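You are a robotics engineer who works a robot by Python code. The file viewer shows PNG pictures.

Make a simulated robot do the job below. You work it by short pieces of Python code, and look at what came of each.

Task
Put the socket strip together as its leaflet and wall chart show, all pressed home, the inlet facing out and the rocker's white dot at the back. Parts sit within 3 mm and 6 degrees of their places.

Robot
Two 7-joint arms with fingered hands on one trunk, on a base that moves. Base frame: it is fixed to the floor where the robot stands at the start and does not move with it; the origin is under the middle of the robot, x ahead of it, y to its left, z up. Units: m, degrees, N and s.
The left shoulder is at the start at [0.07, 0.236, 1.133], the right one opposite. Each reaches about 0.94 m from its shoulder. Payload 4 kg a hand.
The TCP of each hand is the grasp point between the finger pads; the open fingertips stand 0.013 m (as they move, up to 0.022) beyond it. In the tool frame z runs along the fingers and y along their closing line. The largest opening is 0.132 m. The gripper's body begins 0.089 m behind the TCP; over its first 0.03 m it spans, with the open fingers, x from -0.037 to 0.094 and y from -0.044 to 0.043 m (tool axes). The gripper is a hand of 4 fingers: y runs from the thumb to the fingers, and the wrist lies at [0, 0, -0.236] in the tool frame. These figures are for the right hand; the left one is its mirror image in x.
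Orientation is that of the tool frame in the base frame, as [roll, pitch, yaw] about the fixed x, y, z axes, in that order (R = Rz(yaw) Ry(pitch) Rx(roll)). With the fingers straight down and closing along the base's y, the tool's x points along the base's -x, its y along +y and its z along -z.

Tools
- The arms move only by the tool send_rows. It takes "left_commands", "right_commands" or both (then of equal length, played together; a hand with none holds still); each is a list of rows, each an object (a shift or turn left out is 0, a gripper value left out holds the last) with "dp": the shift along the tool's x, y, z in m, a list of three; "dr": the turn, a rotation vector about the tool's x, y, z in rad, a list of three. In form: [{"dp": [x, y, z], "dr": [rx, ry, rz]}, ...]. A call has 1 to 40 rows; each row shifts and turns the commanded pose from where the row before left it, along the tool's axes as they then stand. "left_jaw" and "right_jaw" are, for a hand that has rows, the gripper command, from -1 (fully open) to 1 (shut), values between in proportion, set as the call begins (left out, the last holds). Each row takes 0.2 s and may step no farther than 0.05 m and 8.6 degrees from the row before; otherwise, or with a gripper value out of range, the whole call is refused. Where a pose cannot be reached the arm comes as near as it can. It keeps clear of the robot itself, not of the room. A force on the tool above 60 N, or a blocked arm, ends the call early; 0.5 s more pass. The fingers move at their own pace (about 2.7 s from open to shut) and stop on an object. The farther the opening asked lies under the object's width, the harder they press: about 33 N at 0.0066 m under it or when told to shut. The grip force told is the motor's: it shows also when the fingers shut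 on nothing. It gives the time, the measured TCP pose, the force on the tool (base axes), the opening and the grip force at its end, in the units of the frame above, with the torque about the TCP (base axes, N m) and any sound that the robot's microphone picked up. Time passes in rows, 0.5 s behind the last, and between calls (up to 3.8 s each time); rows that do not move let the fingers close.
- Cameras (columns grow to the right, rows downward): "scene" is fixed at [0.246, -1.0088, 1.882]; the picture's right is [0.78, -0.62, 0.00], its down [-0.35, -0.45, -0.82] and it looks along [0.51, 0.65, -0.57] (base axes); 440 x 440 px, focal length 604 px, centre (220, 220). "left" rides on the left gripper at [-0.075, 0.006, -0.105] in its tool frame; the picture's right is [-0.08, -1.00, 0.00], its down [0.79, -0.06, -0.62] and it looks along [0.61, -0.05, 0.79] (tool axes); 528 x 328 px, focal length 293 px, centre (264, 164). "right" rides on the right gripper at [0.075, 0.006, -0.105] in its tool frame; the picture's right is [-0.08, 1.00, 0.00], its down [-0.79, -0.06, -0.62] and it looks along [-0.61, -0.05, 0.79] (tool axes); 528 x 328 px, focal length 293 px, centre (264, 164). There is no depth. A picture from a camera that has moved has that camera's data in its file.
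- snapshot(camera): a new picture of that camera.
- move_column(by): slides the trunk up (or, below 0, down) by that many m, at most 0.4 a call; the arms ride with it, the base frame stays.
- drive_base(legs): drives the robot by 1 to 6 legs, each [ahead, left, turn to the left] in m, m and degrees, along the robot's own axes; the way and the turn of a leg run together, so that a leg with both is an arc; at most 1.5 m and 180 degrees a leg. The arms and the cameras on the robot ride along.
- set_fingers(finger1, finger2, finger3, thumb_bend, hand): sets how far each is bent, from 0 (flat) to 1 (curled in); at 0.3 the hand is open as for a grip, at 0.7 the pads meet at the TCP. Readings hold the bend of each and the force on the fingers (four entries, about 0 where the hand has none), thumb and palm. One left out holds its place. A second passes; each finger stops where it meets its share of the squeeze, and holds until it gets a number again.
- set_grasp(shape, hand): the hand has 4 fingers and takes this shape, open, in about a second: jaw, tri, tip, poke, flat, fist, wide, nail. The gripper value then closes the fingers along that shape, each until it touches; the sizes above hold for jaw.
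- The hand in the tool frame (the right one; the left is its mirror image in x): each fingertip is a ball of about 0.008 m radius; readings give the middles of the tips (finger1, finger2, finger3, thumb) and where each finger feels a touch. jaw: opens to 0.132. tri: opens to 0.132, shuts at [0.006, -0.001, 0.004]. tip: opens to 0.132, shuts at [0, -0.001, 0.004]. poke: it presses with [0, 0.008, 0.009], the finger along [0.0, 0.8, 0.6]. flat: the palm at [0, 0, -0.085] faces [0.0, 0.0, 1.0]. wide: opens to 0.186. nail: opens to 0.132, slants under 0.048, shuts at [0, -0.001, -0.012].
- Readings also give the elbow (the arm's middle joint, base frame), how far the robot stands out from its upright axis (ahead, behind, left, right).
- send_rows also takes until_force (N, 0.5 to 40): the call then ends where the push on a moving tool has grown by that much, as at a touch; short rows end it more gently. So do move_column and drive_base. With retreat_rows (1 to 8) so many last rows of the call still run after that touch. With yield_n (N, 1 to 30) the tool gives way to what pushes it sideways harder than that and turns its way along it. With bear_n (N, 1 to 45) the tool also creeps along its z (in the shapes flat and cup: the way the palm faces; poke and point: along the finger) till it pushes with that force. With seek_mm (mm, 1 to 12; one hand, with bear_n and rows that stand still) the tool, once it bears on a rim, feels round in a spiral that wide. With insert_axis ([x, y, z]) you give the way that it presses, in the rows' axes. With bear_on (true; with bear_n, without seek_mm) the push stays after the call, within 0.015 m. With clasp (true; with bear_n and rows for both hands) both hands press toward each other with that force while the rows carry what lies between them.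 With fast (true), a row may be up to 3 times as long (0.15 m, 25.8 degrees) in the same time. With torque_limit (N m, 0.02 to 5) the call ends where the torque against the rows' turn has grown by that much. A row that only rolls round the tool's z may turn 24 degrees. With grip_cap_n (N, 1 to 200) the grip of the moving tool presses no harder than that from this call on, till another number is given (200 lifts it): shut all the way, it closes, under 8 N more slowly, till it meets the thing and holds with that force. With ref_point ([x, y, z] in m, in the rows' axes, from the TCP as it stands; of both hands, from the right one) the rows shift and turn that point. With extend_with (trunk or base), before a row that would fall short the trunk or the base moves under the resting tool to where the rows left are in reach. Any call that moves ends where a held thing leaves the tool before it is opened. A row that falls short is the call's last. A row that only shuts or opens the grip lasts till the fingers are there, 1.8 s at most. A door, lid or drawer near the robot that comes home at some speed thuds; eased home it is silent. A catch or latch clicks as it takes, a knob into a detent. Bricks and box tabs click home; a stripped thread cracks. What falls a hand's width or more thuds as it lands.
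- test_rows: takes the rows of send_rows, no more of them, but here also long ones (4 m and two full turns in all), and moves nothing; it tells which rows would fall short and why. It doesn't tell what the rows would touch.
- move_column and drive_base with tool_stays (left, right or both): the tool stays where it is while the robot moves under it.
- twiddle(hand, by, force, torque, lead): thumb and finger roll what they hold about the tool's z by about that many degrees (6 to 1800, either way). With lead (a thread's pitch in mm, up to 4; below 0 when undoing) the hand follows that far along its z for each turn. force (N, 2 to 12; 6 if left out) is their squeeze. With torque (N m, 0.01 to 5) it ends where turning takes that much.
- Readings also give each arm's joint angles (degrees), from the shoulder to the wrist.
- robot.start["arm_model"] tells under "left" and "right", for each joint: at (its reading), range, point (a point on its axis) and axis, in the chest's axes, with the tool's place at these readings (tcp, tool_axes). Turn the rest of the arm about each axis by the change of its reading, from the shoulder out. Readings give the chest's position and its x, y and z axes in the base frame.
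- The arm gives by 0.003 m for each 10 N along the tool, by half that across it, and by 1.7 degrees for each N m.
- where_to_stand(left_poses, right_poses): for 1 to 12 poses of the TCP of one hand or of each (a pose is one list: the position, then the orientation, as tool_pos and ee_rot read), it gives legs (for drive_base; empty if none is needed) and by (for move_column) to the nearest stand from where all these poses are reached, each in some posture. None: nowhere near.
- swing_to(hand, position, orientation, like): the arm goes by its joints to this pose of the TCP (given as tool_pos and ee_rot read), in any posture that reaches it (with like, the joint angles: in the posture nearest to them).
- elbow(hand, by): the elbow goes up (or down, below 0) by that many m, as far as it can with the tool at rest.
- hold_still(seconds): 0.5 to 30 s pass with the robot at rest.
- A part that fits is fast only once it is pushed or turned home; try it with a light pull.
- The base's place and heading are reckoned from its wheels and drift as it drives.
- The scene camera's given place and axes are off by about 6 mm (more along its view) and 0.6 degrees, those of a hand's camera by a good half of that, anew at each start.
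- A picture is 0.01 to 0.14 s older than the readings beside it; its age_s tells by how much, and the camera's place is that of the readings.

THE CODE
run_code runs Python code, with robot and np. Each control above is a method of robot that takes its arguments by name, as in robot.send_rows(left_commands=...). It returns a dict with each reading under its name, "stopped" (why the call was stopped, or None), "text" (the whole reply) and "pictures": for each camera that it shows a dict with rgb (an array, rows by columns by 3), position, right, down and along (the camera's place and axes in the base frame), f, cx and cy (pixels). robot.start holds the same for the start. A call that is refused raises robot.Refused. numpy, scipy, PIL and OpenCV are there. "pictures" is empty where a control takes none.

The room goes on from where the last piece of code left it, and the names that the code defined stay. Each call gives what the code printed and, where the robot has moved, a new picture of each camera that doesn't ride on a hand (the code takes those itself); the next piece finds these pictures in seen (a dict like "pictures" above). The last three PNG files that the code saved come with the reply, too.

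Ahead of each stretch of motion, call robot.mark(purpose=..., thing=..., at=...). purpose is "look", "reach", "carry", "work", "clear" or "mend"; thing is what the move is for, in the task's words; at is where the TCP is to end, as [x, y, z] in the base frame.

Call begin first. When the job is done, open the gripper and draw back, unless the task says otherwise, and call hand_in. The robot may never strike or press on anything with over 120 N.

Request:
begin()

```text
The code runs in /workdir/runs/start0.
time_s: 0.0
left_tool_pos: [0.385, 0.1429, 1.1178]
left_ee_rot: [180.0, -0.1, -179.9]
left_contact_force: [-0.2, 0.2, -0.2]
left_ft_torque: [-0.03, 0.0, -0.03]
left_finger_gap: 0.1316
left_grip_force: 0.0
left_shape: jaw
left_bend: [0.3, 0.3, 0.3, 0.3]
left_finger forces: [0.0, 0.0, 0.0, 0.1, 0.0, 0.1]
left_fingertips: [[-0.0237, 0.0742, 0.0044], [-0.0002, 0.0738, 0.0047], [0.0231, 0.0741, 0.0052], [-0.0001, -0.076, 0.0036]]
left_joint angles: [150.7, 33.0, -107.1, 117.8, -83.7, 52.3, -100.0]
left_elbow: [0.2293, 0.4007, 1.3946]
right_tool_pos: [0.4715, -0.3022, 1.1329]
right_ee_rot: [179.9, 0.2, -179.9]
right_contact_force: [0.3, -0.6, -0.8]
right_ft_torque: [-0.02, 0.02, -0.02]
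right_finger_gap: 0.1319
right_grip_force: 0.2
right_shape: jaw
right_bend: [0.3, 0.3, 0.3, 0.3]
right_finger forces: [0.0, 0.1, 0.1, 0.1, 0.1, 0.0]
right_fingertips: [[0.023, 0.0741, 0.0049], [0.0001, 0.0735, 0.0047], [-0.0234, 0.0743, 0.0057], [-0.0004, -0.0746, 0.0046]]
right_joint angles: [-18.6, 146.5, 38.4, 99.8, -83.7, 52.2, 42.2]
right_elbow: [0.1883, -0.4103, 1.4095]
trunk travel left (down, up): [-0.613, 0.327]
robot x, y, heading: [-0.0004, -0.0038, -0.1]
stands out: [0.525, 0.288, 0.472, 0.496]
chest position: [0.0038, -0.0002, 1.134]
chest axes: [[1.0, 0.0, -0.0027], [0.0, 1.0, 0.0003], [0.0027, -0.0003, 1.0]]
at 0 s; pictures: scene
```

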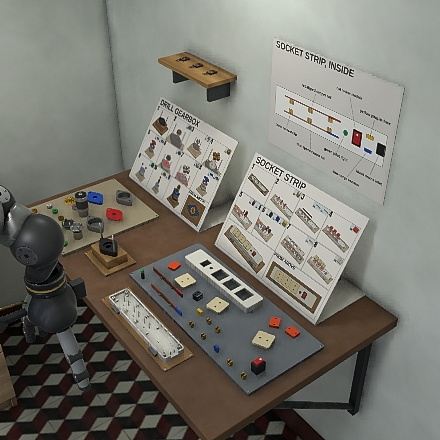

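```python
from PIL import Image
import json
print(robot.start.keys())
for k,v in robot.start.items():
    if k not in('pictures','text'): print(k, v)
def save(p,name,s=2):
    im=Image.fromarray(p['rgb']); im=im.resize((im.width*s,im.height*s),Image.LANCZOS); im.save(name)
for c in ['scene','left','right']:
    r=robot.snapshot(camera=c)
    p=r['pictures'][c]
    print(c,{k:v for k,v in p.items() if k!='rgb'})
    save(p,c+'.png',3 if c=='scene' else 2)
```

```text
dict_keys(['stopped', 'text', 'time_s', 'left_tool_pos', 'left_ee_rot', 'left_contact_force', 'left_ft_torque', 'left_finger_gap', 'left_grip_force', 'left_shape', 'left_bend', 'left_finger forces', 'left_fingertips', 'left_joint angles', 'left_elbow', 'right_tool_pos', 'right_ee_rot', 'right_contact_force', 'right_ft_torque', 'right_finger_gap', 'right_grip_force', 'right_shape', 'right_bend', 'right_finger forces', 'right_fingertips', 'right_joint angles', 'right_elbow', 'trunk travel left (down, up)', 'robot x, y, heading', 'stands out', 'chest position', 'chest axes', 'pictures', 'arm_model'])
stopped None
time_s 0.0
left_tool_pos [0.385, 0.1429, 1.1178]
left_ee_rot [180.0, -0.1, -179.9]
left_contact_force [-0.2, 0.2, -0.2]
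left_ft_torque [-0.03, 0.0, -0.03]
left_finger_gap 0.1316
left_grip_force 0.0
left_shape jaw
left_bend [0.3, 0.3, 0.3, 0.3]
left_finger forces [0.0, 0.0, 0.0, 0.1, 0.0, 0.1]
left_fingertips [[-0.0237, 0.0742, 0.0044], [-0.0002, 0.0738, 0.0047], [0.0231, 0.0741, 0.0052], [-0.0001, -0.076, 0.0036]]
left_joint angles [150.7, 33.0, -107.1, 117.8, -83.7, 52.3, -100.0]
left_elbow [0.2293, 0.4007, 1.3946]
right_tool_pos [0.4715, -0.3022, 1.1329]
right_ee_rot [179.9, 0.2, -179.9]
right_contact_force [0.3, -0.6, -0.8]
right_ft_torque [-0.02, 0.02, -0.02]
right_finger_gap 0.1319
right_grip_force 0.2
right_shape jaw
right_bend [0.3, 0.3, 0.3, 0.3]
right_finger forces [0.0, 0.1, 0.1, 0.1, 0.1, 0.0]
right_fingertips [[0.023, 0.0741, 0.0049], [0.0001, 0.0735, 0.0047], [-0.0234, 0.0743, 0.0057], [-0.0004, -0.0746, 0.0046]]
right_joint angles [-18.6, 146.5, 38.4, 99.8, -83.7, 52.2, 42.2]
right_elbow [0.1883, -0.4103, 1.4095]
trunk travel left (down, up) [-0.613, 0.327]
robot x, y, heading [-0.0004, -0.0038, -0.1]
stands out [0.525, 0.288, 0.472, 0.496]
chest position [0.0038, -0.0002, 1.134]
chest axes [[1.0, 0.0, -0.0027], [0.0, 1.0, 0.0003], [0.0027, -0.0003, 1.0]]
arm_model {'left': {'at': [150.7, 32.97, -107.08, 117.8, -83.66, 52.25, -100.03], 'range': [[-66.0, 170.0], [-23.0, 147.0], [-147.0, 147.0], [2.0, 144.0], [-84.0, 84.0], [-115.0, 115.0], [-172.0, 172.0]], 'point': [[0.0669, 0.1626, 0.0004], [0.0669, 0.2359, 0.0004], [0.1095, 0.2926, 0.0767], [0.2249, 0.3998, 0.2646], [0.3166, 0.1333, 0.271], [0.378, 0.1442, 0.2232], [0.3782, 0.1442, 0.1683]], 'axis': [[0.0, -1.0, 0.0003], [-0.8734, 0.0002, 0.487], [-0.4086, -0.5444, -0.7326], [0.7571, 0.2462, -0.6052], [-0.5992, -0.1076, -0.7933], [-0.1752, 0.9845, -0.0012], [-0.0044, 0.0005, 1.0]], 'slides': [False, False, False, False, False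, False, False], 'tcp': [0.379, 0.1441, -0.0131], 'tool_axes': [[-1.0, -0.001, -0.0044], [-0.001, 1.0, -0.0005], [0.0044, -0.0005, -1.0]]}, 'right': {'at': [-18.64, 146.47, 38.36, 99.77, -83.75, 52.16, 42.2], 'range': [[-66.0, 170.0], [-23.0, 147.0], [-147.0, 147.0], [2.0, 144.0], [-84.0, 84.0], [-115.0, 115.0], [-172.0, 172.0]], 'point': [[0.0669, -0.1619, 0.0005], [0.0669, -0.2351, 0.0005], [0.0945, -0.2927, 0.0829], [0.1855, -0.4107, 0.2776], [0.421, -0.2559, 0.286], [0.463, -0.3017, 0.2381], [0.4634, -0.3016, 0.1831]], 'axis': [[0.0, -1.0, 0.0003], [-0.9484, 0.0001, 0.317], [0.2643, -0.5521, 0.7908], [-0.4513, 0.6538, 0.6073], [0.4051, -0.4563, 0.7923], [0.7412, 0.6712, 0.0075], [0.0084, 0.002, -1.0]], 'slides': [False, False, False, False, False, False, False], 'tcp': [0.4649, -0.3013, 0.0017], 'tool_axes': [[-1.0, 0.0008, -0.0083], [0.0008, 1.0, 0.002], [0.0084, 0.002, -1.0]]}}
scene {'position': array([ 0.246 , -1.0088,  1.882 ]), 'right': array([ 0.7849, -0.6196,  0.    ]), 'down': array([-0.3526, -0.4466, -0.8223]), 'along': array([ 0.5096,  0.6454, -0.569 ]), 'f': 604.4, 'cx': 220.0, 'cy': 220.0, 'age_s': 0.105}
left {'position': array([0.4588, 0.1499, 1.2241]), 'right': array([ 7.880e-02, -9.969e-01,  7.000e-04]), 'down': array([-0.7844, -0.0616,  0.6171]), 'along': array([-0.6152, -0.0491, -0.7868]), 'f': 292.6, 'cx': 264.0, 'cy': 164.0, 'age_s': 0.12}
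right {'position': array([ 0.3971, -0.2969,  1.2362]), 'right': array([0.0793, 0.9968, 0.0025]), 'down': array([ 0.7826, -0.0638,  0.6192]), 'along': array([ 0.6174, -0.0473, -0.7852]), 'f': 292.6, 'cx': 264.0, 'cy': 164.0, 'age_s': 0.102}
at 0 s; pictures: scene.png, left.png, right.png
```

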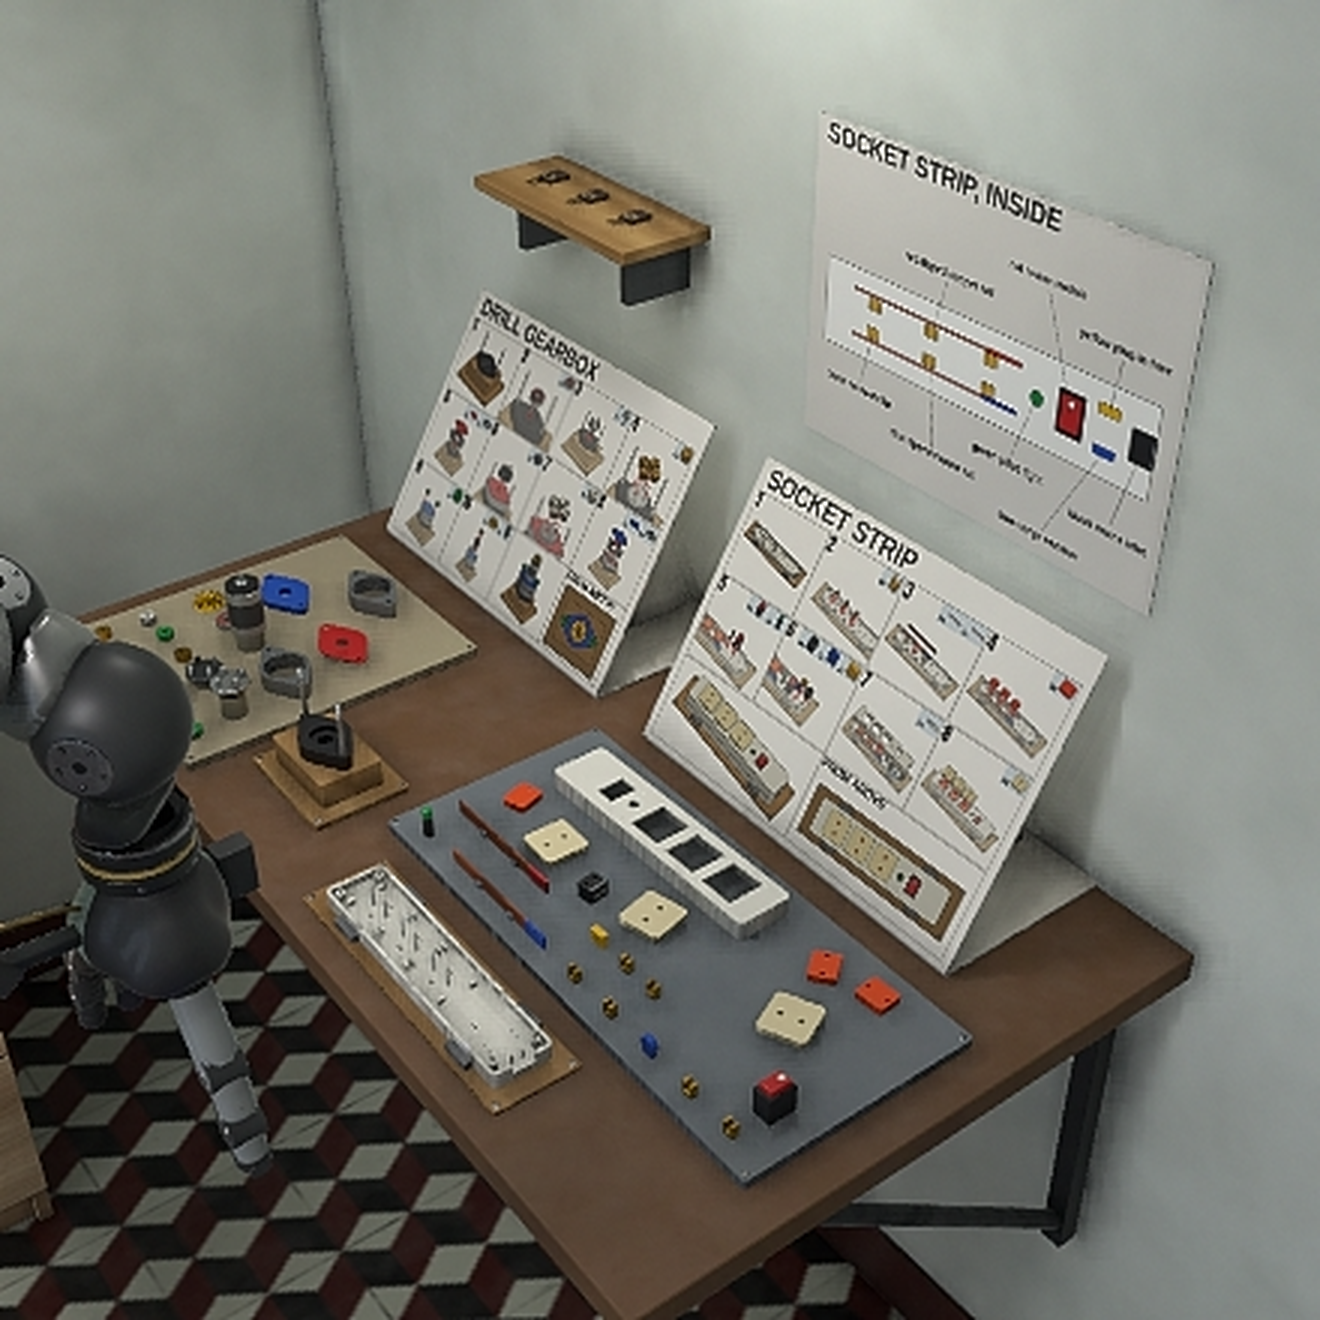

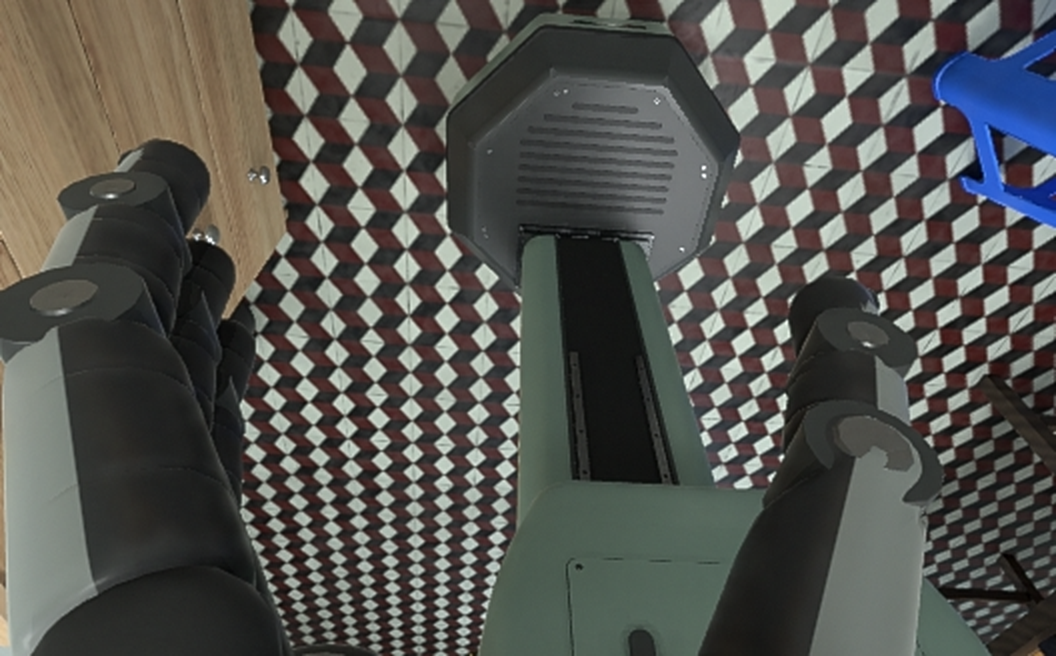

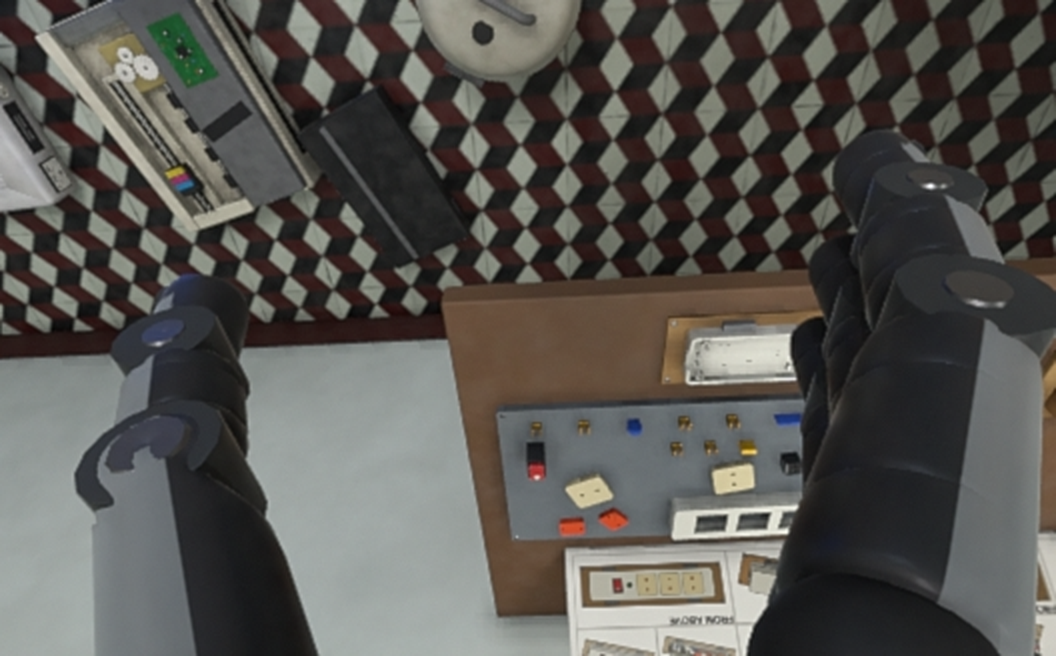

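```python
import cv2
S=robot.snapshot(camera='scene')['pictures']['scene']
R0=robot.snapshot(camera='right')['pictures']['right']
def ray(p,u,v):
    d=p['along']+p['right']*(u-p['cx'])/p['f']+p['down']*(v-p['cy'])/p['f']
    return np.array(p['position']),d/np.linalg.norm(d)
def tri(obs):
    A=np.zeros((3,3));b=np.zeros(3)
    for p,u,v in obs:
        o,d=ray(p,u,v);M=np.eye(3)-np.outer(d,d);A+=M;b+=M@o
    x=np.linalg.solve(A,b)
    return x,[round(float(np.linalg.norm(np.cross(x-ray(p,u,v)[0],ray(p,u,v)[1]))),4) for p,u,v in obs]
def onz(p,u,v,z):
    o,d=ray(p,u,v);return o+d*(z-o[2])/d[2]
def proj(p,X):
    d=np.array(X)-p['position'];z=d@p['along']
    return np.stack([p['cx']+p['f']*(d@p['right'])/z,p['cy']+p['f']*(d@p['down'])/z],-1)
def crop(p,box,s,name):
    im=Image.fromarray(p['rgb']).crop(box);im=im.resize((im.width*s,im.height*s),Image.BICUBIC);im.save(name)
np.set_printoptions(precision=4,suppress=True)
for n,(a,b) in {'matcorner':((746,1183),(497,408)),'matcorner2':((971,1040),(512,540)),'blue':((650,1045),(634,426)),'jig':((497,1112),(668,318)),'yellow':((599,936),(748,448))}.items():
    print(n,tri([(S,a[0]/3,a[1]/3),(R0,b[0]/2,b[1]/2)]))
crop(S,(205,145,380,330),7,'a.png')
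crop(S,(260,30,410,210),7,'b.png')
crop(S,(95,235,330,400),6,'c.png')
```

```text
matcorner (array([ 0.8361, -0.3625,  0.8108]), [0.0014, 0.0014])
matcorner2 (array([ 1.064 , -0.3697,  0.8194]), [0.0005, 0.0005])
blue (array([ 0.8565, -0.2229,  0.8265]), [0.0004, 0.0004])
jig (array([ 0.731 , -0.1937,  0.8113]), [0.0008, 0.0008])
yellow (array([ 0.8968, -0.1023,  0.8298]), [0.0003, 0.0003])
at 0 s; pictures: a.png, b.png, c.png
```

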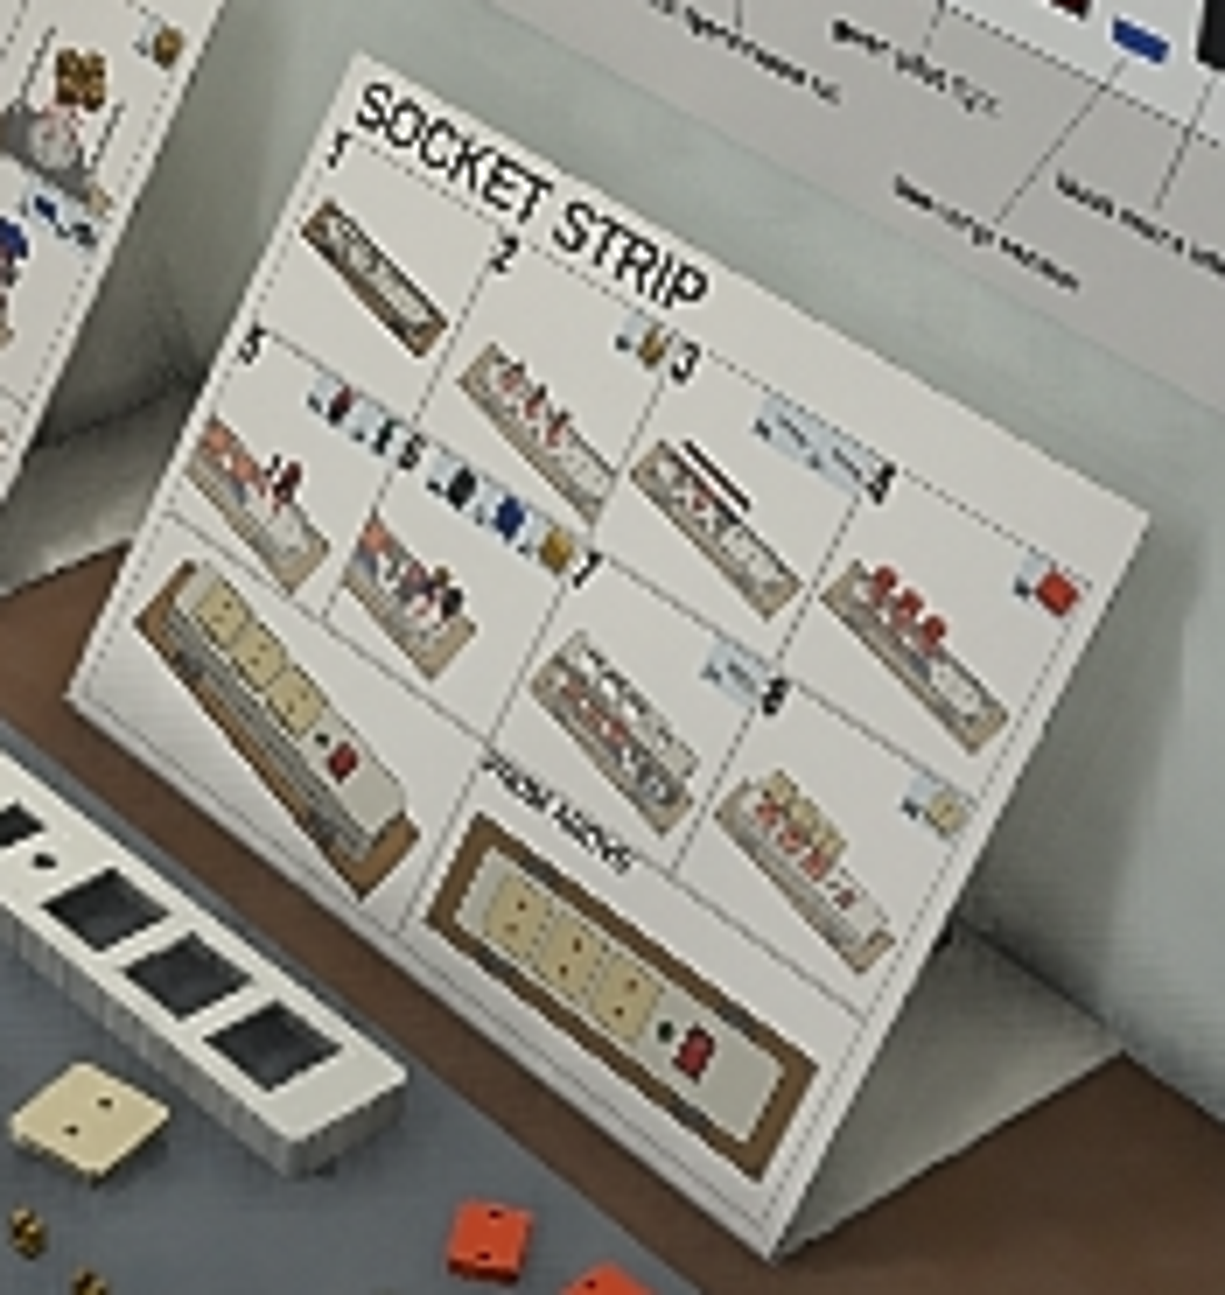

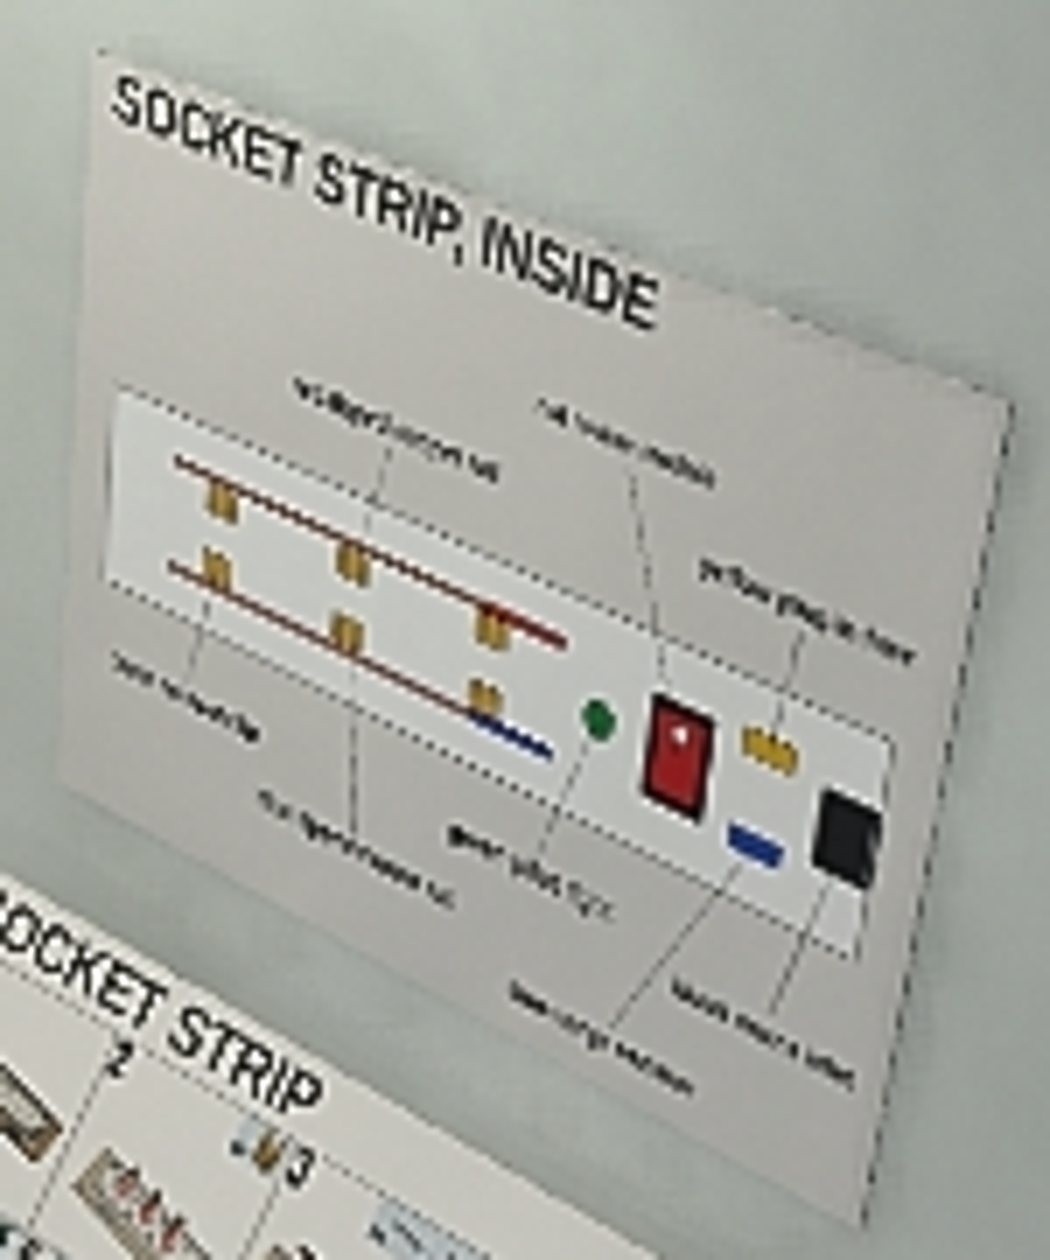

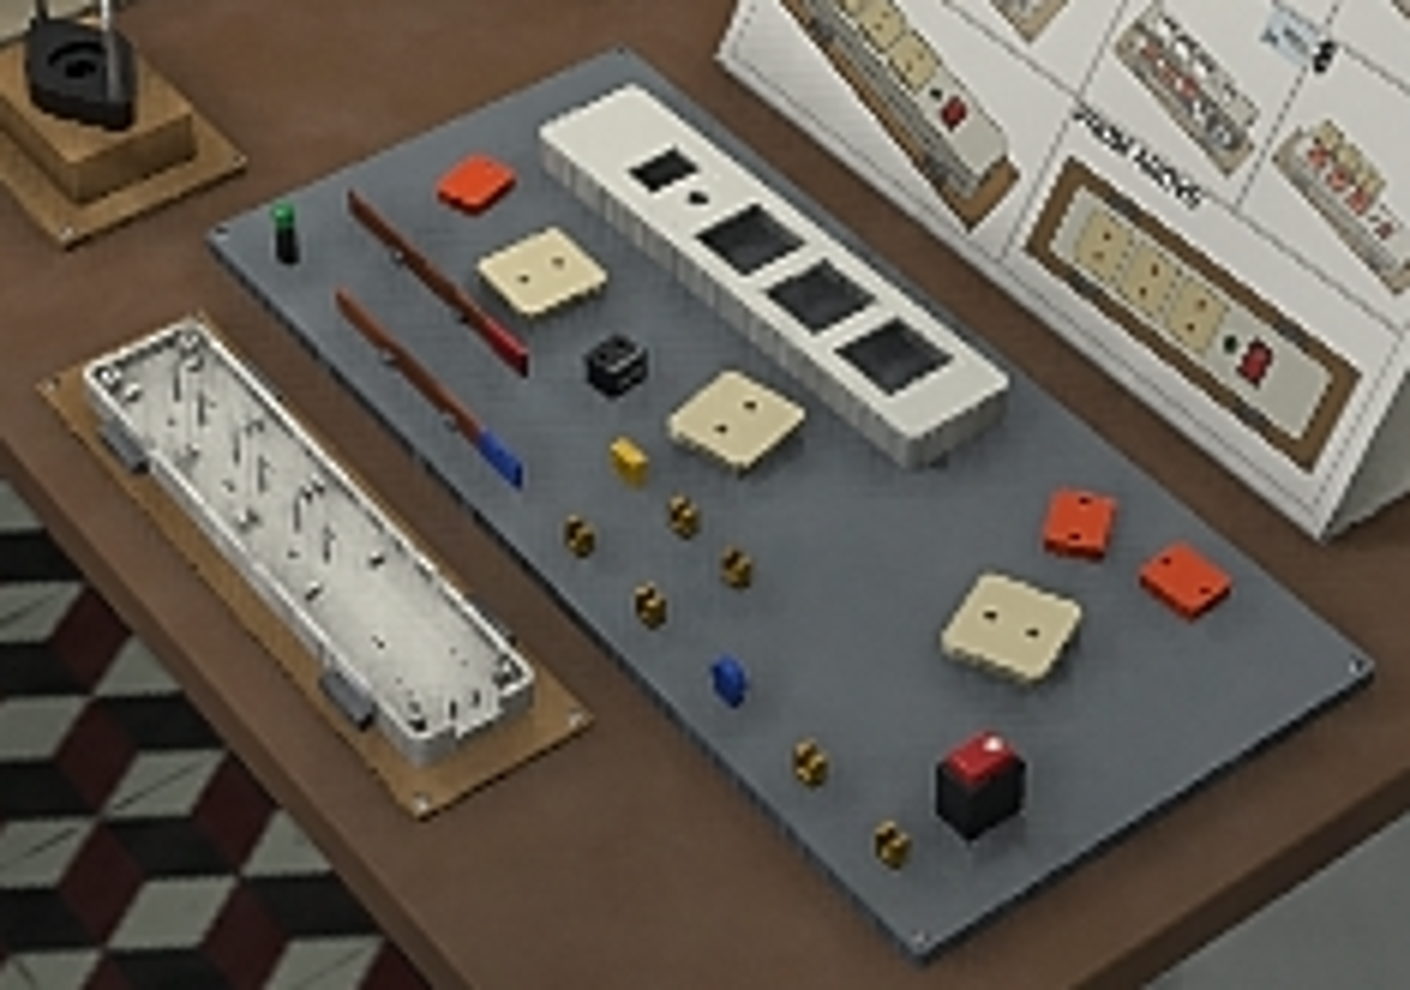

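```python
L0=robot.snapshot(camera='left')['pictures']['left']
def sc(u,v,z): return onz(S,95+u/6,235+v/6,z)
for n,(u,v,z) in dict(green=(285,262,.818),railR0=(352,205,.82),railR1=(525,372,.82),railB0=(338,305,.82),railB1=(520,487,.82),sh1=(476,181,.822),fp1=(541,268,.825),inlet=(616,365,.826),fp2=(736,415,.825),fuse=(628,460,.826),c1=(683,517,.825),c2=(578,535,.825),c3=(737,567,.825),c4=(650,605,.825),var=(729,680,.826),c5=(810,762,.825),c6=(892,845,.825),rock=(980,790,.83),fp3=(1012,622,.825),sh2=(1080,520,.822),sh3=(1186,577,.822),cov0=(540,130,.84),cov1=(630,85,.84),cov2=(1010,378,.84),cov3=(910,440,.84),b0=(83,368,.835),b1=(193,318,.835),b2=(535,682,.835),b3=(420,745,.835)).items():
    print(n,sc(u,v,z))
print('table',onz(S,1193/3,960/3,.81),onz(S,620/3,1315/3,.81),onz(S,190/3,815/3,.81),onz(R0,443/2,290/2,.81))
print('leaflet',onz(S,643/3,735/3,.81),onz(S,948/3,974/3,.81))
print('cab',[onz(L0,u/2,v/2,0) for u,v in [(285,235),(250,10)]])
print('base',[onz(L0,u/2,v/2,0.25) for u,v in [(540,15),(660,25),(740,135),(448,110),(448,230)]])
print('stool',onz(L0,935/2,75/2,0.45),onz(L0,935/2,75/2,0.))
print('floor things',[onz(R0,u/2,v/2,0.05) for u,v in [(465,237),(380,90),(500,80),(580,10)]])
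from scipy.spatial.transform import Rotation as Rot
from scipy.optimize import least_squares
AM=robot.start['arm_model']
def fk(q,hand='right',full=False):
    m=AM[hand];T=np.eye(4);pts=[]
    for i in range(7):
        a=np.array(m['axis'][i]);a/=np.linalg.norm(a);p=np.array(m['point'][i])
        pts.append(T[:3,:3]@p+T[:3,3])
        Rr=Rot.from_rotvec(a*np.radians(q[i]-m['at'][i])).as_matrix()
        Ti=np.eye(4);Ti[:3,:3]=Rr;Ti[:3,3]=p-Rr@p
        T=T@Ti
    P=T[:3,:3]@np.array(m['tcp'])+T[:3,3];Rt=T[:3,:3]@np.array(m['tool_axes']).T
    return (P,Rt,pts) if full else (P,Rt)
def Rdown(yaw): # yaw: turn about base z away from the default (closing along y, camera on robot's side)
    return Rot.from_euler('z',yaw,degrees=True).as_matrix()@np.diag([-1.,1,-1])
def ik(P,Rt,q0,hand='right',w=0.002):
    rg=np.array(AM[hand]['range']);mid=rg.mean(1);hw=(rg[:,1]-rg[:,0])/2
    def f(q):
        p,r=fk(q,hand)
        return np.r_[(p-P),0.2*Rot.from_matrix(r@Rt.T).as_rotvec(),w*((q-mid)/hw)**3]
    s=least_squares(f,np.clip(q0,rg[:,0]+.1,rg[:,1]-.1),bounds=(rg[:,0],rg[:,1]))
    return s.x,np.linalg.norm(s.fun[:6])
q0=np.array(AM['right']['at'])
for bx,by,h in [(0.38,0.1,1.134),(0.38,0.1,1.25),(0.42,0.1,1.25),(0.42,0.1,1.35)]:
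    print(bx,by,h)
    for P in [(0.77,0.08,.83),(0.77,-0.17,.83),(0.86,-0.34,.83),(1.03,-0.3,.83),(1.03,0.0,.83),(0.96,0.1,.83),(0.77,0,0.95)]:
        q,e=ik(np.array(P)-[bx,by,h],Rdown(0),q0)
        print('  ',P,q.round(0),round(e,4))
```

```text
green [0.8605 0.1088 0.818 ]
railR0 [0.9053 0.122  0.82  ]
railR1 [ 0.9017 -0.0206  0.82  ]
railB0 [0.862 0.067 0.82 ]
railB1 [ 0.8586 -0.0776  0.82  ]
sh1 [0.9588 0.0989 0.822 ]
fp1 [0.9443 0.0268 0.825 ]
inlet [ 0.9315 -0.0469  0.826 ]
fp2 [ 0.9534 -0.1032  0.825 ]
fuse [ 0.9001 -0.0977  0.826 ]
c1 [ 0.8983 -0.1381  0.825 ]
c2 [ 0.8581 -0.1197  0.825 ]
c3 [ 0.898  -0.1745  0.825 ]
c4 [ 0.8575 -0.1696  0.825 ]
var [ 0.8569 -0.2218  0.826 ]
c5 [ 0.8558 -0.2735  0.825 ]
c6 [ 0.8542 -0.324   0.825 ]
rock [ 0.8946 -0.3275  0.83  ]
fp3 [ 0.9653 -0.2665  0.825 ]
sh2 [ 1.0278 -0.2387  0.822 ]
sh3 [ 1.0394 -0.2895  0.822 ]
cov0 [0.9915 0.0926 0.84  ]
cov1 [1.0448 0.0943 0.84  ]
cov2 [ 1.0492 -0.1702  0.84  ]
cov3 [ 0.9909 -0.173   0.84  ]
b0 [0.745 0.085 0.835]
b1 [0.799  0.0838 0.835 ]
b2 [ 0.792  -0.1827  0.835 ]
b3 [ 0.7389 -0.1819  0.835 ]
table [ 1.2829 -0.4168  0.81  ] [ 0.6977 -0.3927  0.81  ] [0.7088 0.2787 0.81  ] [ 0.6836 -0.3939  0.81  ]
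leaflet [1.1129 0.116  0.81  ] [ 1.1098 -0.3011  0.81  ]
cab [array([-0.2648,  0.668 ,  0.    ]), array([0.2119, 0.6493, 0.    ])]
base [array([0.2896, 0.118 , 0.25  ]), array([ 0.2904, -0.0633,  0.25  ]), array([ 0.1361, -0.2337,  0.25  ]), array([0.139 , 0.2554, 0.25  ]), array([-0.0824,  0.2566,  0.25  ])]
stool [ 0.2961 -0.3763  0.45  ] [ 0.2016 -0.6821  0.    ]
floor things [array([ 1.0525, -0.4915,  0.05  ]), array([ 0.7161, -0.6095,  0.05  ]), array([ 0.7163, -0.3738,  0.05  ]), array([ 0.6078, -0.2166,  0.05  ])]
0.38 0.1 1.134
   (0.77, 0.08, 0.83) [-66. 147.  65. 131. -54.   6.  97.] 0.0651
   (0.77, -0.17, 0.83) [-45. 134.  34. 133. -56.   9.  74.] 0.0
   (0.86, -0.34, 0.83) [-41. 128.  17. 105. -54.  20.  41.] 0.0
   (1.03, -0.3, 0.83) [-66. 147.  35.  66. -57.  33.  34.] 0.008
   (1.03, 0.0, 0.83) [-66. 147.  54.  97. -47.  13.  66.] 0.0871
   (0.96, 0.1, 0.83) [-66. 147.  58. 109. -43.   9.  78.] 0.1113
   (0.77, 0, 0.95) [-65. 147.  88. 128. -84.  23.  96.] 0.0072
0.38 0.1 1.25
   (0.77, 0.08, 0.83) [-66. 147.  43. 130. -32.  -5.  86.] 0.106
   (0.77, -0.17, 0.83) [-64. 138.  30. 125. -45.  -6.  71.] 0.0
   (0.86, -0.34, 0.83) [-59. 130.  18.  99. -41.  13.  42.] 0.0
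   (1.03, -0.3, 0.83) [-66. 147.  17.  80. -26.  24.  52.] 0.0446
   (1.03, 0.0, 0.83) [-66. 147.  39. 102. -28.   7.  68.] 0.1284
   (0.96, 0.1, 0.83) [-66. 147.  43. 112. -27.   2.  75.] 0.1539
   (0.77, 0, 0.95) [-66. 147.  65. 130. -64.   8.  95.] 0.0198
0.42 0.1 1.25
   (0.77, 0.08, 0.83) [-66. 147.  42. 135. -32.  -7.  88.] 0.1049
   (0.77, -0.17, 0.83) [-63. 136.  28. 132. -45. -11.  73.] 0.0
   (0.86, -0.34, 0.83) [-55. 126.  14. 107. -41.   8.  42.] 0.0
   (1.03, -0.3, 0.83) [-66. 147.  17.  82. -28.  24.  52.] 0.0233
   (1.03, 0.0, 0.83) [-66. 147.  39. 105. -30.   6.  69.] 0.112
   (0.96, 0.1, 0.83) [-66. 147.  43. 116. -28.   1.  77.] 0.1423
   (0.77, 0, 0.95) [-66. 147.  67. 137. -64.   6. 102.] 0.0188
0.42 0.1 1.35
   (0.77, 0.08, 0.83) [-66. 147.  28. 133. -18. -10.  78.] 0.1631
   (0.77, -0.17, 0.83) [-66. 147.   8. 125. -15. -12.  66.] 0.0446
   (0.86, -0.34, 0.83) [-66. 140.  -0. 102. -13.   5.  51.] 0.0236
   (1.03, -0.3, 0.83) [-66. 147.   7.  91. -12.  12.  57.] 0.0887
   (1.03, 0.0, 0.83) [-66. 147.  29. 108. -18.   1.  68.] 0.1706
   (0.96, 0.1, 0.83) [-66. 147.  33. 117. -18.  -2.  73.] 0.1997
   (0.77, 0, 0.95) [-66. 147.  43. 135. -42.  -7.  90.] 0.0501
at 0 s; pictures: none, as the robot has not moved
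```

```python
pts=[(0.77,0.08,.83),(0.77,-0.17,.83),(0.86,-0.34,.83),(1.03,-0.3,.83),(1.03,0.0,.83),(0.96,0.1,.83),(0.77,0,0.95)]
for hand,yaw,qs,stands in [('right',0,[60,45,-40,90,0,0,0],[(0.38,0.1,1.25),(0.38,0.1,1.35),(0.40,0.05,1.42)]),('left',180,[60,45,-40,90,0,0,0],[(0.38,-0.1,1.25),(0.38,-0.1,1.35)])]:
  for bx,by,h in stands:
    print(hand,bx,by,h)
    for P in pts:
        best=None
        for s in [qs,[100,60,-90,90,-60,30,0],[30,30,0,90,0,60,0]]:
            q,e=ik(np.array(P)-[bx,by,h],Rdown(yaw),np.array(s,float),hand)
            rg=np.array(AM[hand]['range']);c=e*100+np.sum(((q-rg.mean(1))/(rg[:,1]-rg[:,0])*2)**6)
            if best is None or c<best[0]:best=(c,q,e)
        print('  ',P,best[1].round(0),round(best[2],4),(fk(best[1],hand,True)[2][3]+[bx,by,h]).round(2))
print(robot.where_to_stand(right_poses=[list(p)+[180,0,180] for p in pts]))
```

```text
right 0.38 0.1 1.25
   (0.77, 0.08, 0.83) [  97.   10. -118.  112.  -62.   -4.  100.] 0.0 [ 0.79 -0.17  1.28]
   (0.77, -0.17, 0.83) [  94.   56. -117.  124.  -68.  -11.   65.] 0.0 [ 0.66 -0.41  1.25]
   (0.86, -0.34, 0.83) [  91.   66. -112.   95.  -70.   -1.   28.] 0.0 [ 0.62 -0.44  1.24]
   (1.03, -0.3, 0.83) [  89.   32. -118.   46.  -68.   19.   18.] 0.0 [ 0.76 -0.3   1.23]
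   (1.03, 0.0, 0.83) [  90.    5. -120.   51.  -66.   18.   50.] 0.0 [ 0.8  -0.14  1.24]
   (0.96, 0.1, 0.83) [  92.    0. -118.   66.  -65.   13.   68.] 0.0 [ 0.79 -0.11  1.25]
   (0.77, 0, 0.95) [ 116.   25. -118.  128.  -63.   10.   99.] 0.0 [ 0.75 -0.26  1.38]
right 0.38 0.1 1.35
   (0.77, 0.08, 0.83) [  79.   11. -116.  100.  -64.  -15.   88.] 0.0 [ 0.78 -0.17  1.27]
   (0.77, -0.17, 0.83) [  70.   54. -106.  111.  -64.  -22.   54.] 0.0 [ 0.66 -0.4   1.27]
   (0.86, -0.34, 0.83) [ 69.  61. -99.  84. -62.  -7.  22.] 0.0 [ 0.63 -0.42  1.28]
   (1.03, -0.3, 0.83) [ 45.  18.   8.  36. -47. -81. -61.] 0.0 [ 0.7  -0.25  1.14]
   (1.03, 0.0, 0.83) [ 47.  -3. -13.  37. -53. -80. -26.] 0.0 [ 0.72 -0.11  1.14]
   (0.96, 0.1, 0.83) [  76.   -3. -110.   48.  -66.    2.   54.] 0.0 [ 0.78 -0.09  1.26]
   (0.77, 0, 0.95) [ 100.   24. -120.  121.  -63.   -5.   94.] 0.0 [ 0.77 -0.25  1.39]
right 0.4 0.05 1.42
   (0.77, 0.08, 0.83) [  2.  -1. -44.  92.  13. -94. -58.] 0.0 [ 0.5  -0.16  1.07]
   (0.77, -0.17, 0.83) [  56.   46. -100.  104.  -60.  -30.   52.] 0.0 [ 0.68 -0.41  1.27]
   (0.86, -0.34, 0.83) [ 56.  56. -91.  82. -58. -14.  22.] 0.0 [ 0.65 -0.45  1.3 ]
   (1.03, -0.3, 0.83) [ 40.  15.  -1.  35. -42. -72. -59.] 0.0 [ 0.71 -0.28  1.19]
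   (1.03, 0.0, 0.83) [ 45.  -8. -20.  29. -30. -71. -42.] 0.0 [ 0.73 -0.13  1.2 ]
   (0.96, 0.1, 0.83) [ 41. -12. -33.  36. -46. -71. -13.] 0.0 [ 0.71 -0.1   1.18]
   (0.77, 0, 0.95) [  88.   15. -119.  113.  -63.  -13.   96.] 0.0 [ 0.81 -0.25  1.39]
left 0.38 -0.1 1.25
   (0.77, 0.08, 0.83) [  96.   39. -120.  123.  -65.  -10.   81.] 0.0 [0.73 0.33 1.26]
   (0.77, -0.17, 0.83) [  95.   -4. -115.  100.  -64.    1.  103.] 0.0 [0.79 0.08 1.27]
   (0.86, -0.34, 0.83) [ 75. -23. -89.  48. -78. -15.  69.] 0.0283 [ 0.74 -0.03  1.17]
   (1.03, -0.3, 0.83) [ 59. -23. -29.  28. -49. -69.  -5.] 0.053 [ 0.73 -0.01  1.11]
   (1.03, 0.0, 0.83) [  90.    5. -120.   51.  -66.   19.   50.] 0.0 [0.8  0.14 1.24]
   (0.96, 0.1, 0.83) [  94.   28. -118.   82.  -65.    7.   54.] 0.0 [0.77 0.27 1.26]
   (0.77, 0, 0.95) [ 117.   25. -118.  128.  -63.   10.   99.] 0.0 [0.75 0.26 1.38]
left 0.38 -0.1 1.35
   (0.77, 0.08, 0.83) [  76.   39. -113.  111.  -64.  -21.   69.] 0.0 [0.72 0.33 1.27]
   (0.77, -0.17, 0.83) [  77.   -4. -114.   87.  -66.  -12.   91.] 0.0 [0.78 0.09 1.26]
   (0.86, -0.34, 0.83) [ 41. -23. -49.  43. -57. -69.  18.] 0.0323 [ 0.67 -0.02  1.13]
   (1.03, -0.3, 0.83) [ 51. -23. -34.  26. -29. -63. -23.] 0.062 [ 0.71 -0.02  1.17]
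   (1.03, 0.0, 0.83) [ 47.  -3. -13.  37. -53. -80. -26.] 0.0 [0.72 0.11 1.14]
   (0.96, 0.1, 0.83) [  78.   25. -109.   69.  -63.   -1.   45.] 0.0 [0.76 0.26 1.27]
   (0.77, 0, 0.95) [ 100.   24. -120.  121.  -63.   -5.   94.] 0.0 [0.77 0.25 1.39]
{'stopped': None, 'text': 'legs: [[0.375, 0.075, 0.0], [0.0, 0.0, 15.0]]\nby: 0.0', 'legs': [[0.375, 0.075, 0.0], [0.0, 0.0, 15.0]], 'by': 0.0, 'pictures': {}}
at 0 s; pictures: scene
```

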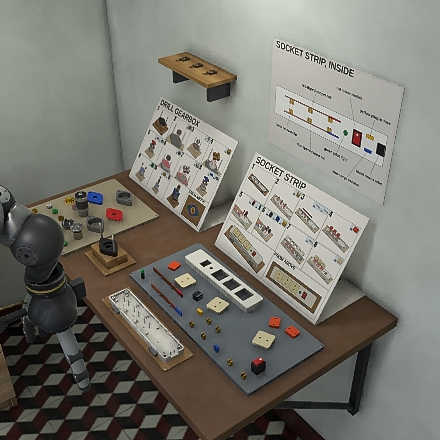

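```python
def eul(R): return Rot.from_matrix(R).as_euler('xyz',degrees=True)
def Rof(e): return Rot.from_euler('xyz',e,degrees=True).as_matrix()
def Rtilt(yaw,tilt): return Rot.from_euler('z',yaw,degrees=True).as_matrix()@Rot.from_euler('y',-tilt,degrees=True).as_matrix()@np.diag([-1.,1,-1])
LOG=[]
def rep(r,h='right'):
    global last
    last=r;LOG.append({k:v for k,v in r.items() if k!='pictures'})
    print('t',r['time_s'],'stop:',r['stopped'],'| pos',r[h+'_tool_pos'],r[h+'_ee_rot'],'F',r[h+'_contact_force'],'T',r[h+'_ft_torque'],'gap',r[h+'_finger_gap'],'grip',r[h+'_grip_force'])
    return r
Rl=Rtilt(0,22);Pl=np.array([0.949-0.38,-0.19,1.07])
q,e=ik(Pl-[0,0,1.254],Rl,np.array([100,40,-115,100,-60,0,60.]));print(q,e)
robot.mark(purpose='look',thing='socket strip leaflet',at=[0.949,-0.09,1.07])
rep(robot.move_column(by=0.12))
try:
    r=rep(robot.swing_to(hand='right',position=list(Pl),orientation=list(eul(Rl)),like=list(q)))
    print(r['text'])
except robot.Refused as ex: print('refused',ex)
```

```text
[ 126.9815   37.9228 -119.0306  114.2006  -67.3907    3.0644   73.8447] 1.1369537218679226e-05
t 2.0 stop: None | pos [0.4714, -0.3029, 1.2512] [179.9, 0.1, -179.9] F [0.0, 0.7, -0.1] T [0.0, 0.01, -0.01] gap 0.1319 grip 0.1
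t 8.5 stop: None | pos [0.5685, -0.1898, 1.0703] [180.0, 22.0, 179.9] F [1.1, 0.3, -0.1] T [0.01, 0.0, 0.04] gap 0.1319 grip 0.0
time_s: 8.5
left_tool_pos: [0.3849, 0.1425, 1.2368]
left_ee_rot: [180.0, -0.1, -179.9]
left_contact_force: [-0.6, -0.1, 0.3]
left_ft_torque: [-0.01, -0.04, 0.05]
left_finger_gap: 0.1316
left_grip_force: 0.0
left_shape: jaw
left_bend: [0.3, 0.3, 0.3, 0.3]
left_finger forces: [0.0, 0.1, 0.1, 0.1, 0.1, 0.0]
left_fingertips: [[-0.0237, 0.0742, 0.0044], [-0.0002, 0.0738, 0.0047], [0.0231, 0.0741, 0.0052], [-0.0001, -0.076, 0.0036]]
left_joint angles: [150.3, 33.1, -106.6, 118.0, -83.9, 52.1, -99.9]
left_elbow: [0.2305, 0.4025, 1.516]
right_tool_pos: [0.5685, -0.1898, 1.0703]
right_ee_rot: [180.0, 22.0, 179.9]
right_contact_force: [1.1, 0.3, -0.1]
right_ft_torque: [0.01, 0.0, 0.04]
right_finger_gap: 0.1319
right_grip_force: 0.0
right_shape: jaw
right_bend: [0.3, 0.3, 0.3, 0.3]
right_finger forces: [0.0, 0.1, 0.1, 0.0, 0.0, 0.1]
right_fingertips: [[0.023, 0.0741, 0.0049], [0.0001, 0.0735, 0.0047], [-0.0234, 0.0743, 0.0057], [-0.0004, -0.0746, 0.0046]]
right_joint angles: [125.6, 39.2, -115.8, 115.4, -70.1, 2.1, 74.4]
right_elbow: [0.3128, -0.4324, 1.4085]
trunk travel left (down, up): [-0.733, 0.207]
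robot x, y, heading: [-0.0004, -0.0038, -0.1]
stands out: [0.603, 0.288, 0.473, 0.511]
chest position: [0.0041, -0.0005, 1.2564]
chest axes: [[1.0, 0.0, -0.0031], [0.0, 1.0, 0.0001], [0.0031, -0.0001, 1.0]]
at 8 s; pictures: scene
```

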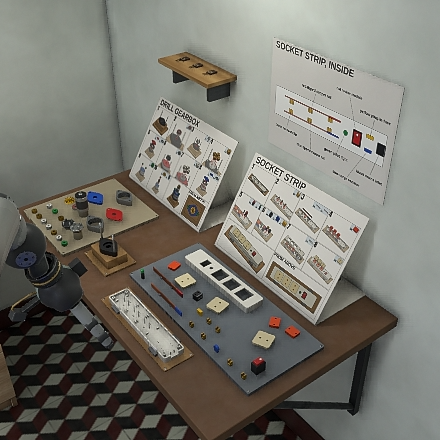

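```python
PICS={}
def snap(name,s=2,cam='right',show=True):
    r=robot.snapshot(camera=cam);p=dict(r['pictures'][cam])
    p['tp']=np.array(last['right_tool_pos']);p['tR']=Rof(last['right_ee_rot']);p['tips']=last['right_fingertips']
    PICS[name]=p
    if show: save(p,name+'.png',s)
    return p
snap('p0')
r=rep(robot.drive_base(legs=[[0.38,0.10,0]]))
print(r['text'])
snap('p1',3)
```

```text
t 11.7 stop: None | pos [0.9592, -0.0807, 1.0688] [179.9, 21.9, -179.6] F [-0.2, 0.8, -0.2] T [-0.01, 0.01, -0.02] gap 0.1319 grip 0.1
time_s: 11.7
left_tool_pos: [0.7727, 0.2527, 1.237]
left_ee_rot: [180.0, -0.2, -179.4]
left_contact_force: [0.0, -0.1, 0.1]
left_ft_torque: [-0.03, 0.04, 0.01]
left_finger_gap: 0.1316
left_grip_force: 0.0
left_shape: jaw
left_bend: [0.3, 0.3, 0.3, 0.3]
left_finger forces: [0.1, 0.0, 0.1, 0.0, 0.0, 0.0]
left_fingertips: [[-0.0237, 0.0742, 0.0044], [-0.0002, 0.0738, 0.0047], [0.0231, 0.0741, 0.0052], [-0.0001, -0.076, 0.0036]]
left_joint angles: [150.3, 33.1, -106.7, 117.9, -83.9, 52.1, -99.9]
left_elbow: [0.6146, 0.509, 1.5182]
right_tool_pos: [0.9592, -0.0807, 1.0688]
right_ee_rot: [179.9, 21.9, -179.6]
right_contact_force: [-0.2, 0.8, -0.2]
right_ft_torque: [-0.01, 0.01, -0.02]
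right_finger_gap: 0.1319
right_grip_force: 0.1
right_shape: jaw
right_bend: [0.3, 0.3, 0.3, 0.3]
right_finger forces: [0.1, 0.0, 0.0, 0.0, 0.0, 0.1]
right_fingertips: [[0.023, 0.0741, 0.0049], [0.0001, 0.0735, 0.0047], [-0.0234, 0.0743, 0.0057], [-0.0004, -0.0746, 0.0046]]
right_joint angles: [125.5, 39.1, -115.9, 115.4, -70.0, 2.1, 74.3]
right_elbow: [0.7005, -0.328, 1.4081]
trunk travel left (down, up): [-0.734, 0.206]
robot x, y, heading: [0.384, 0.1053, 0.3]
stands out: [0.604, 0.288, 0.473, 0.511]
chest position: [0.3911, 0.1062, 1.2534]
chest axes: [[1.0, 0.0066, -0.0039], [-0.0066, 1.0, 0.0], [0.0039, 0.0, 1.0]]
at 12 s; pictures: scene, p0.png, p1.png
```

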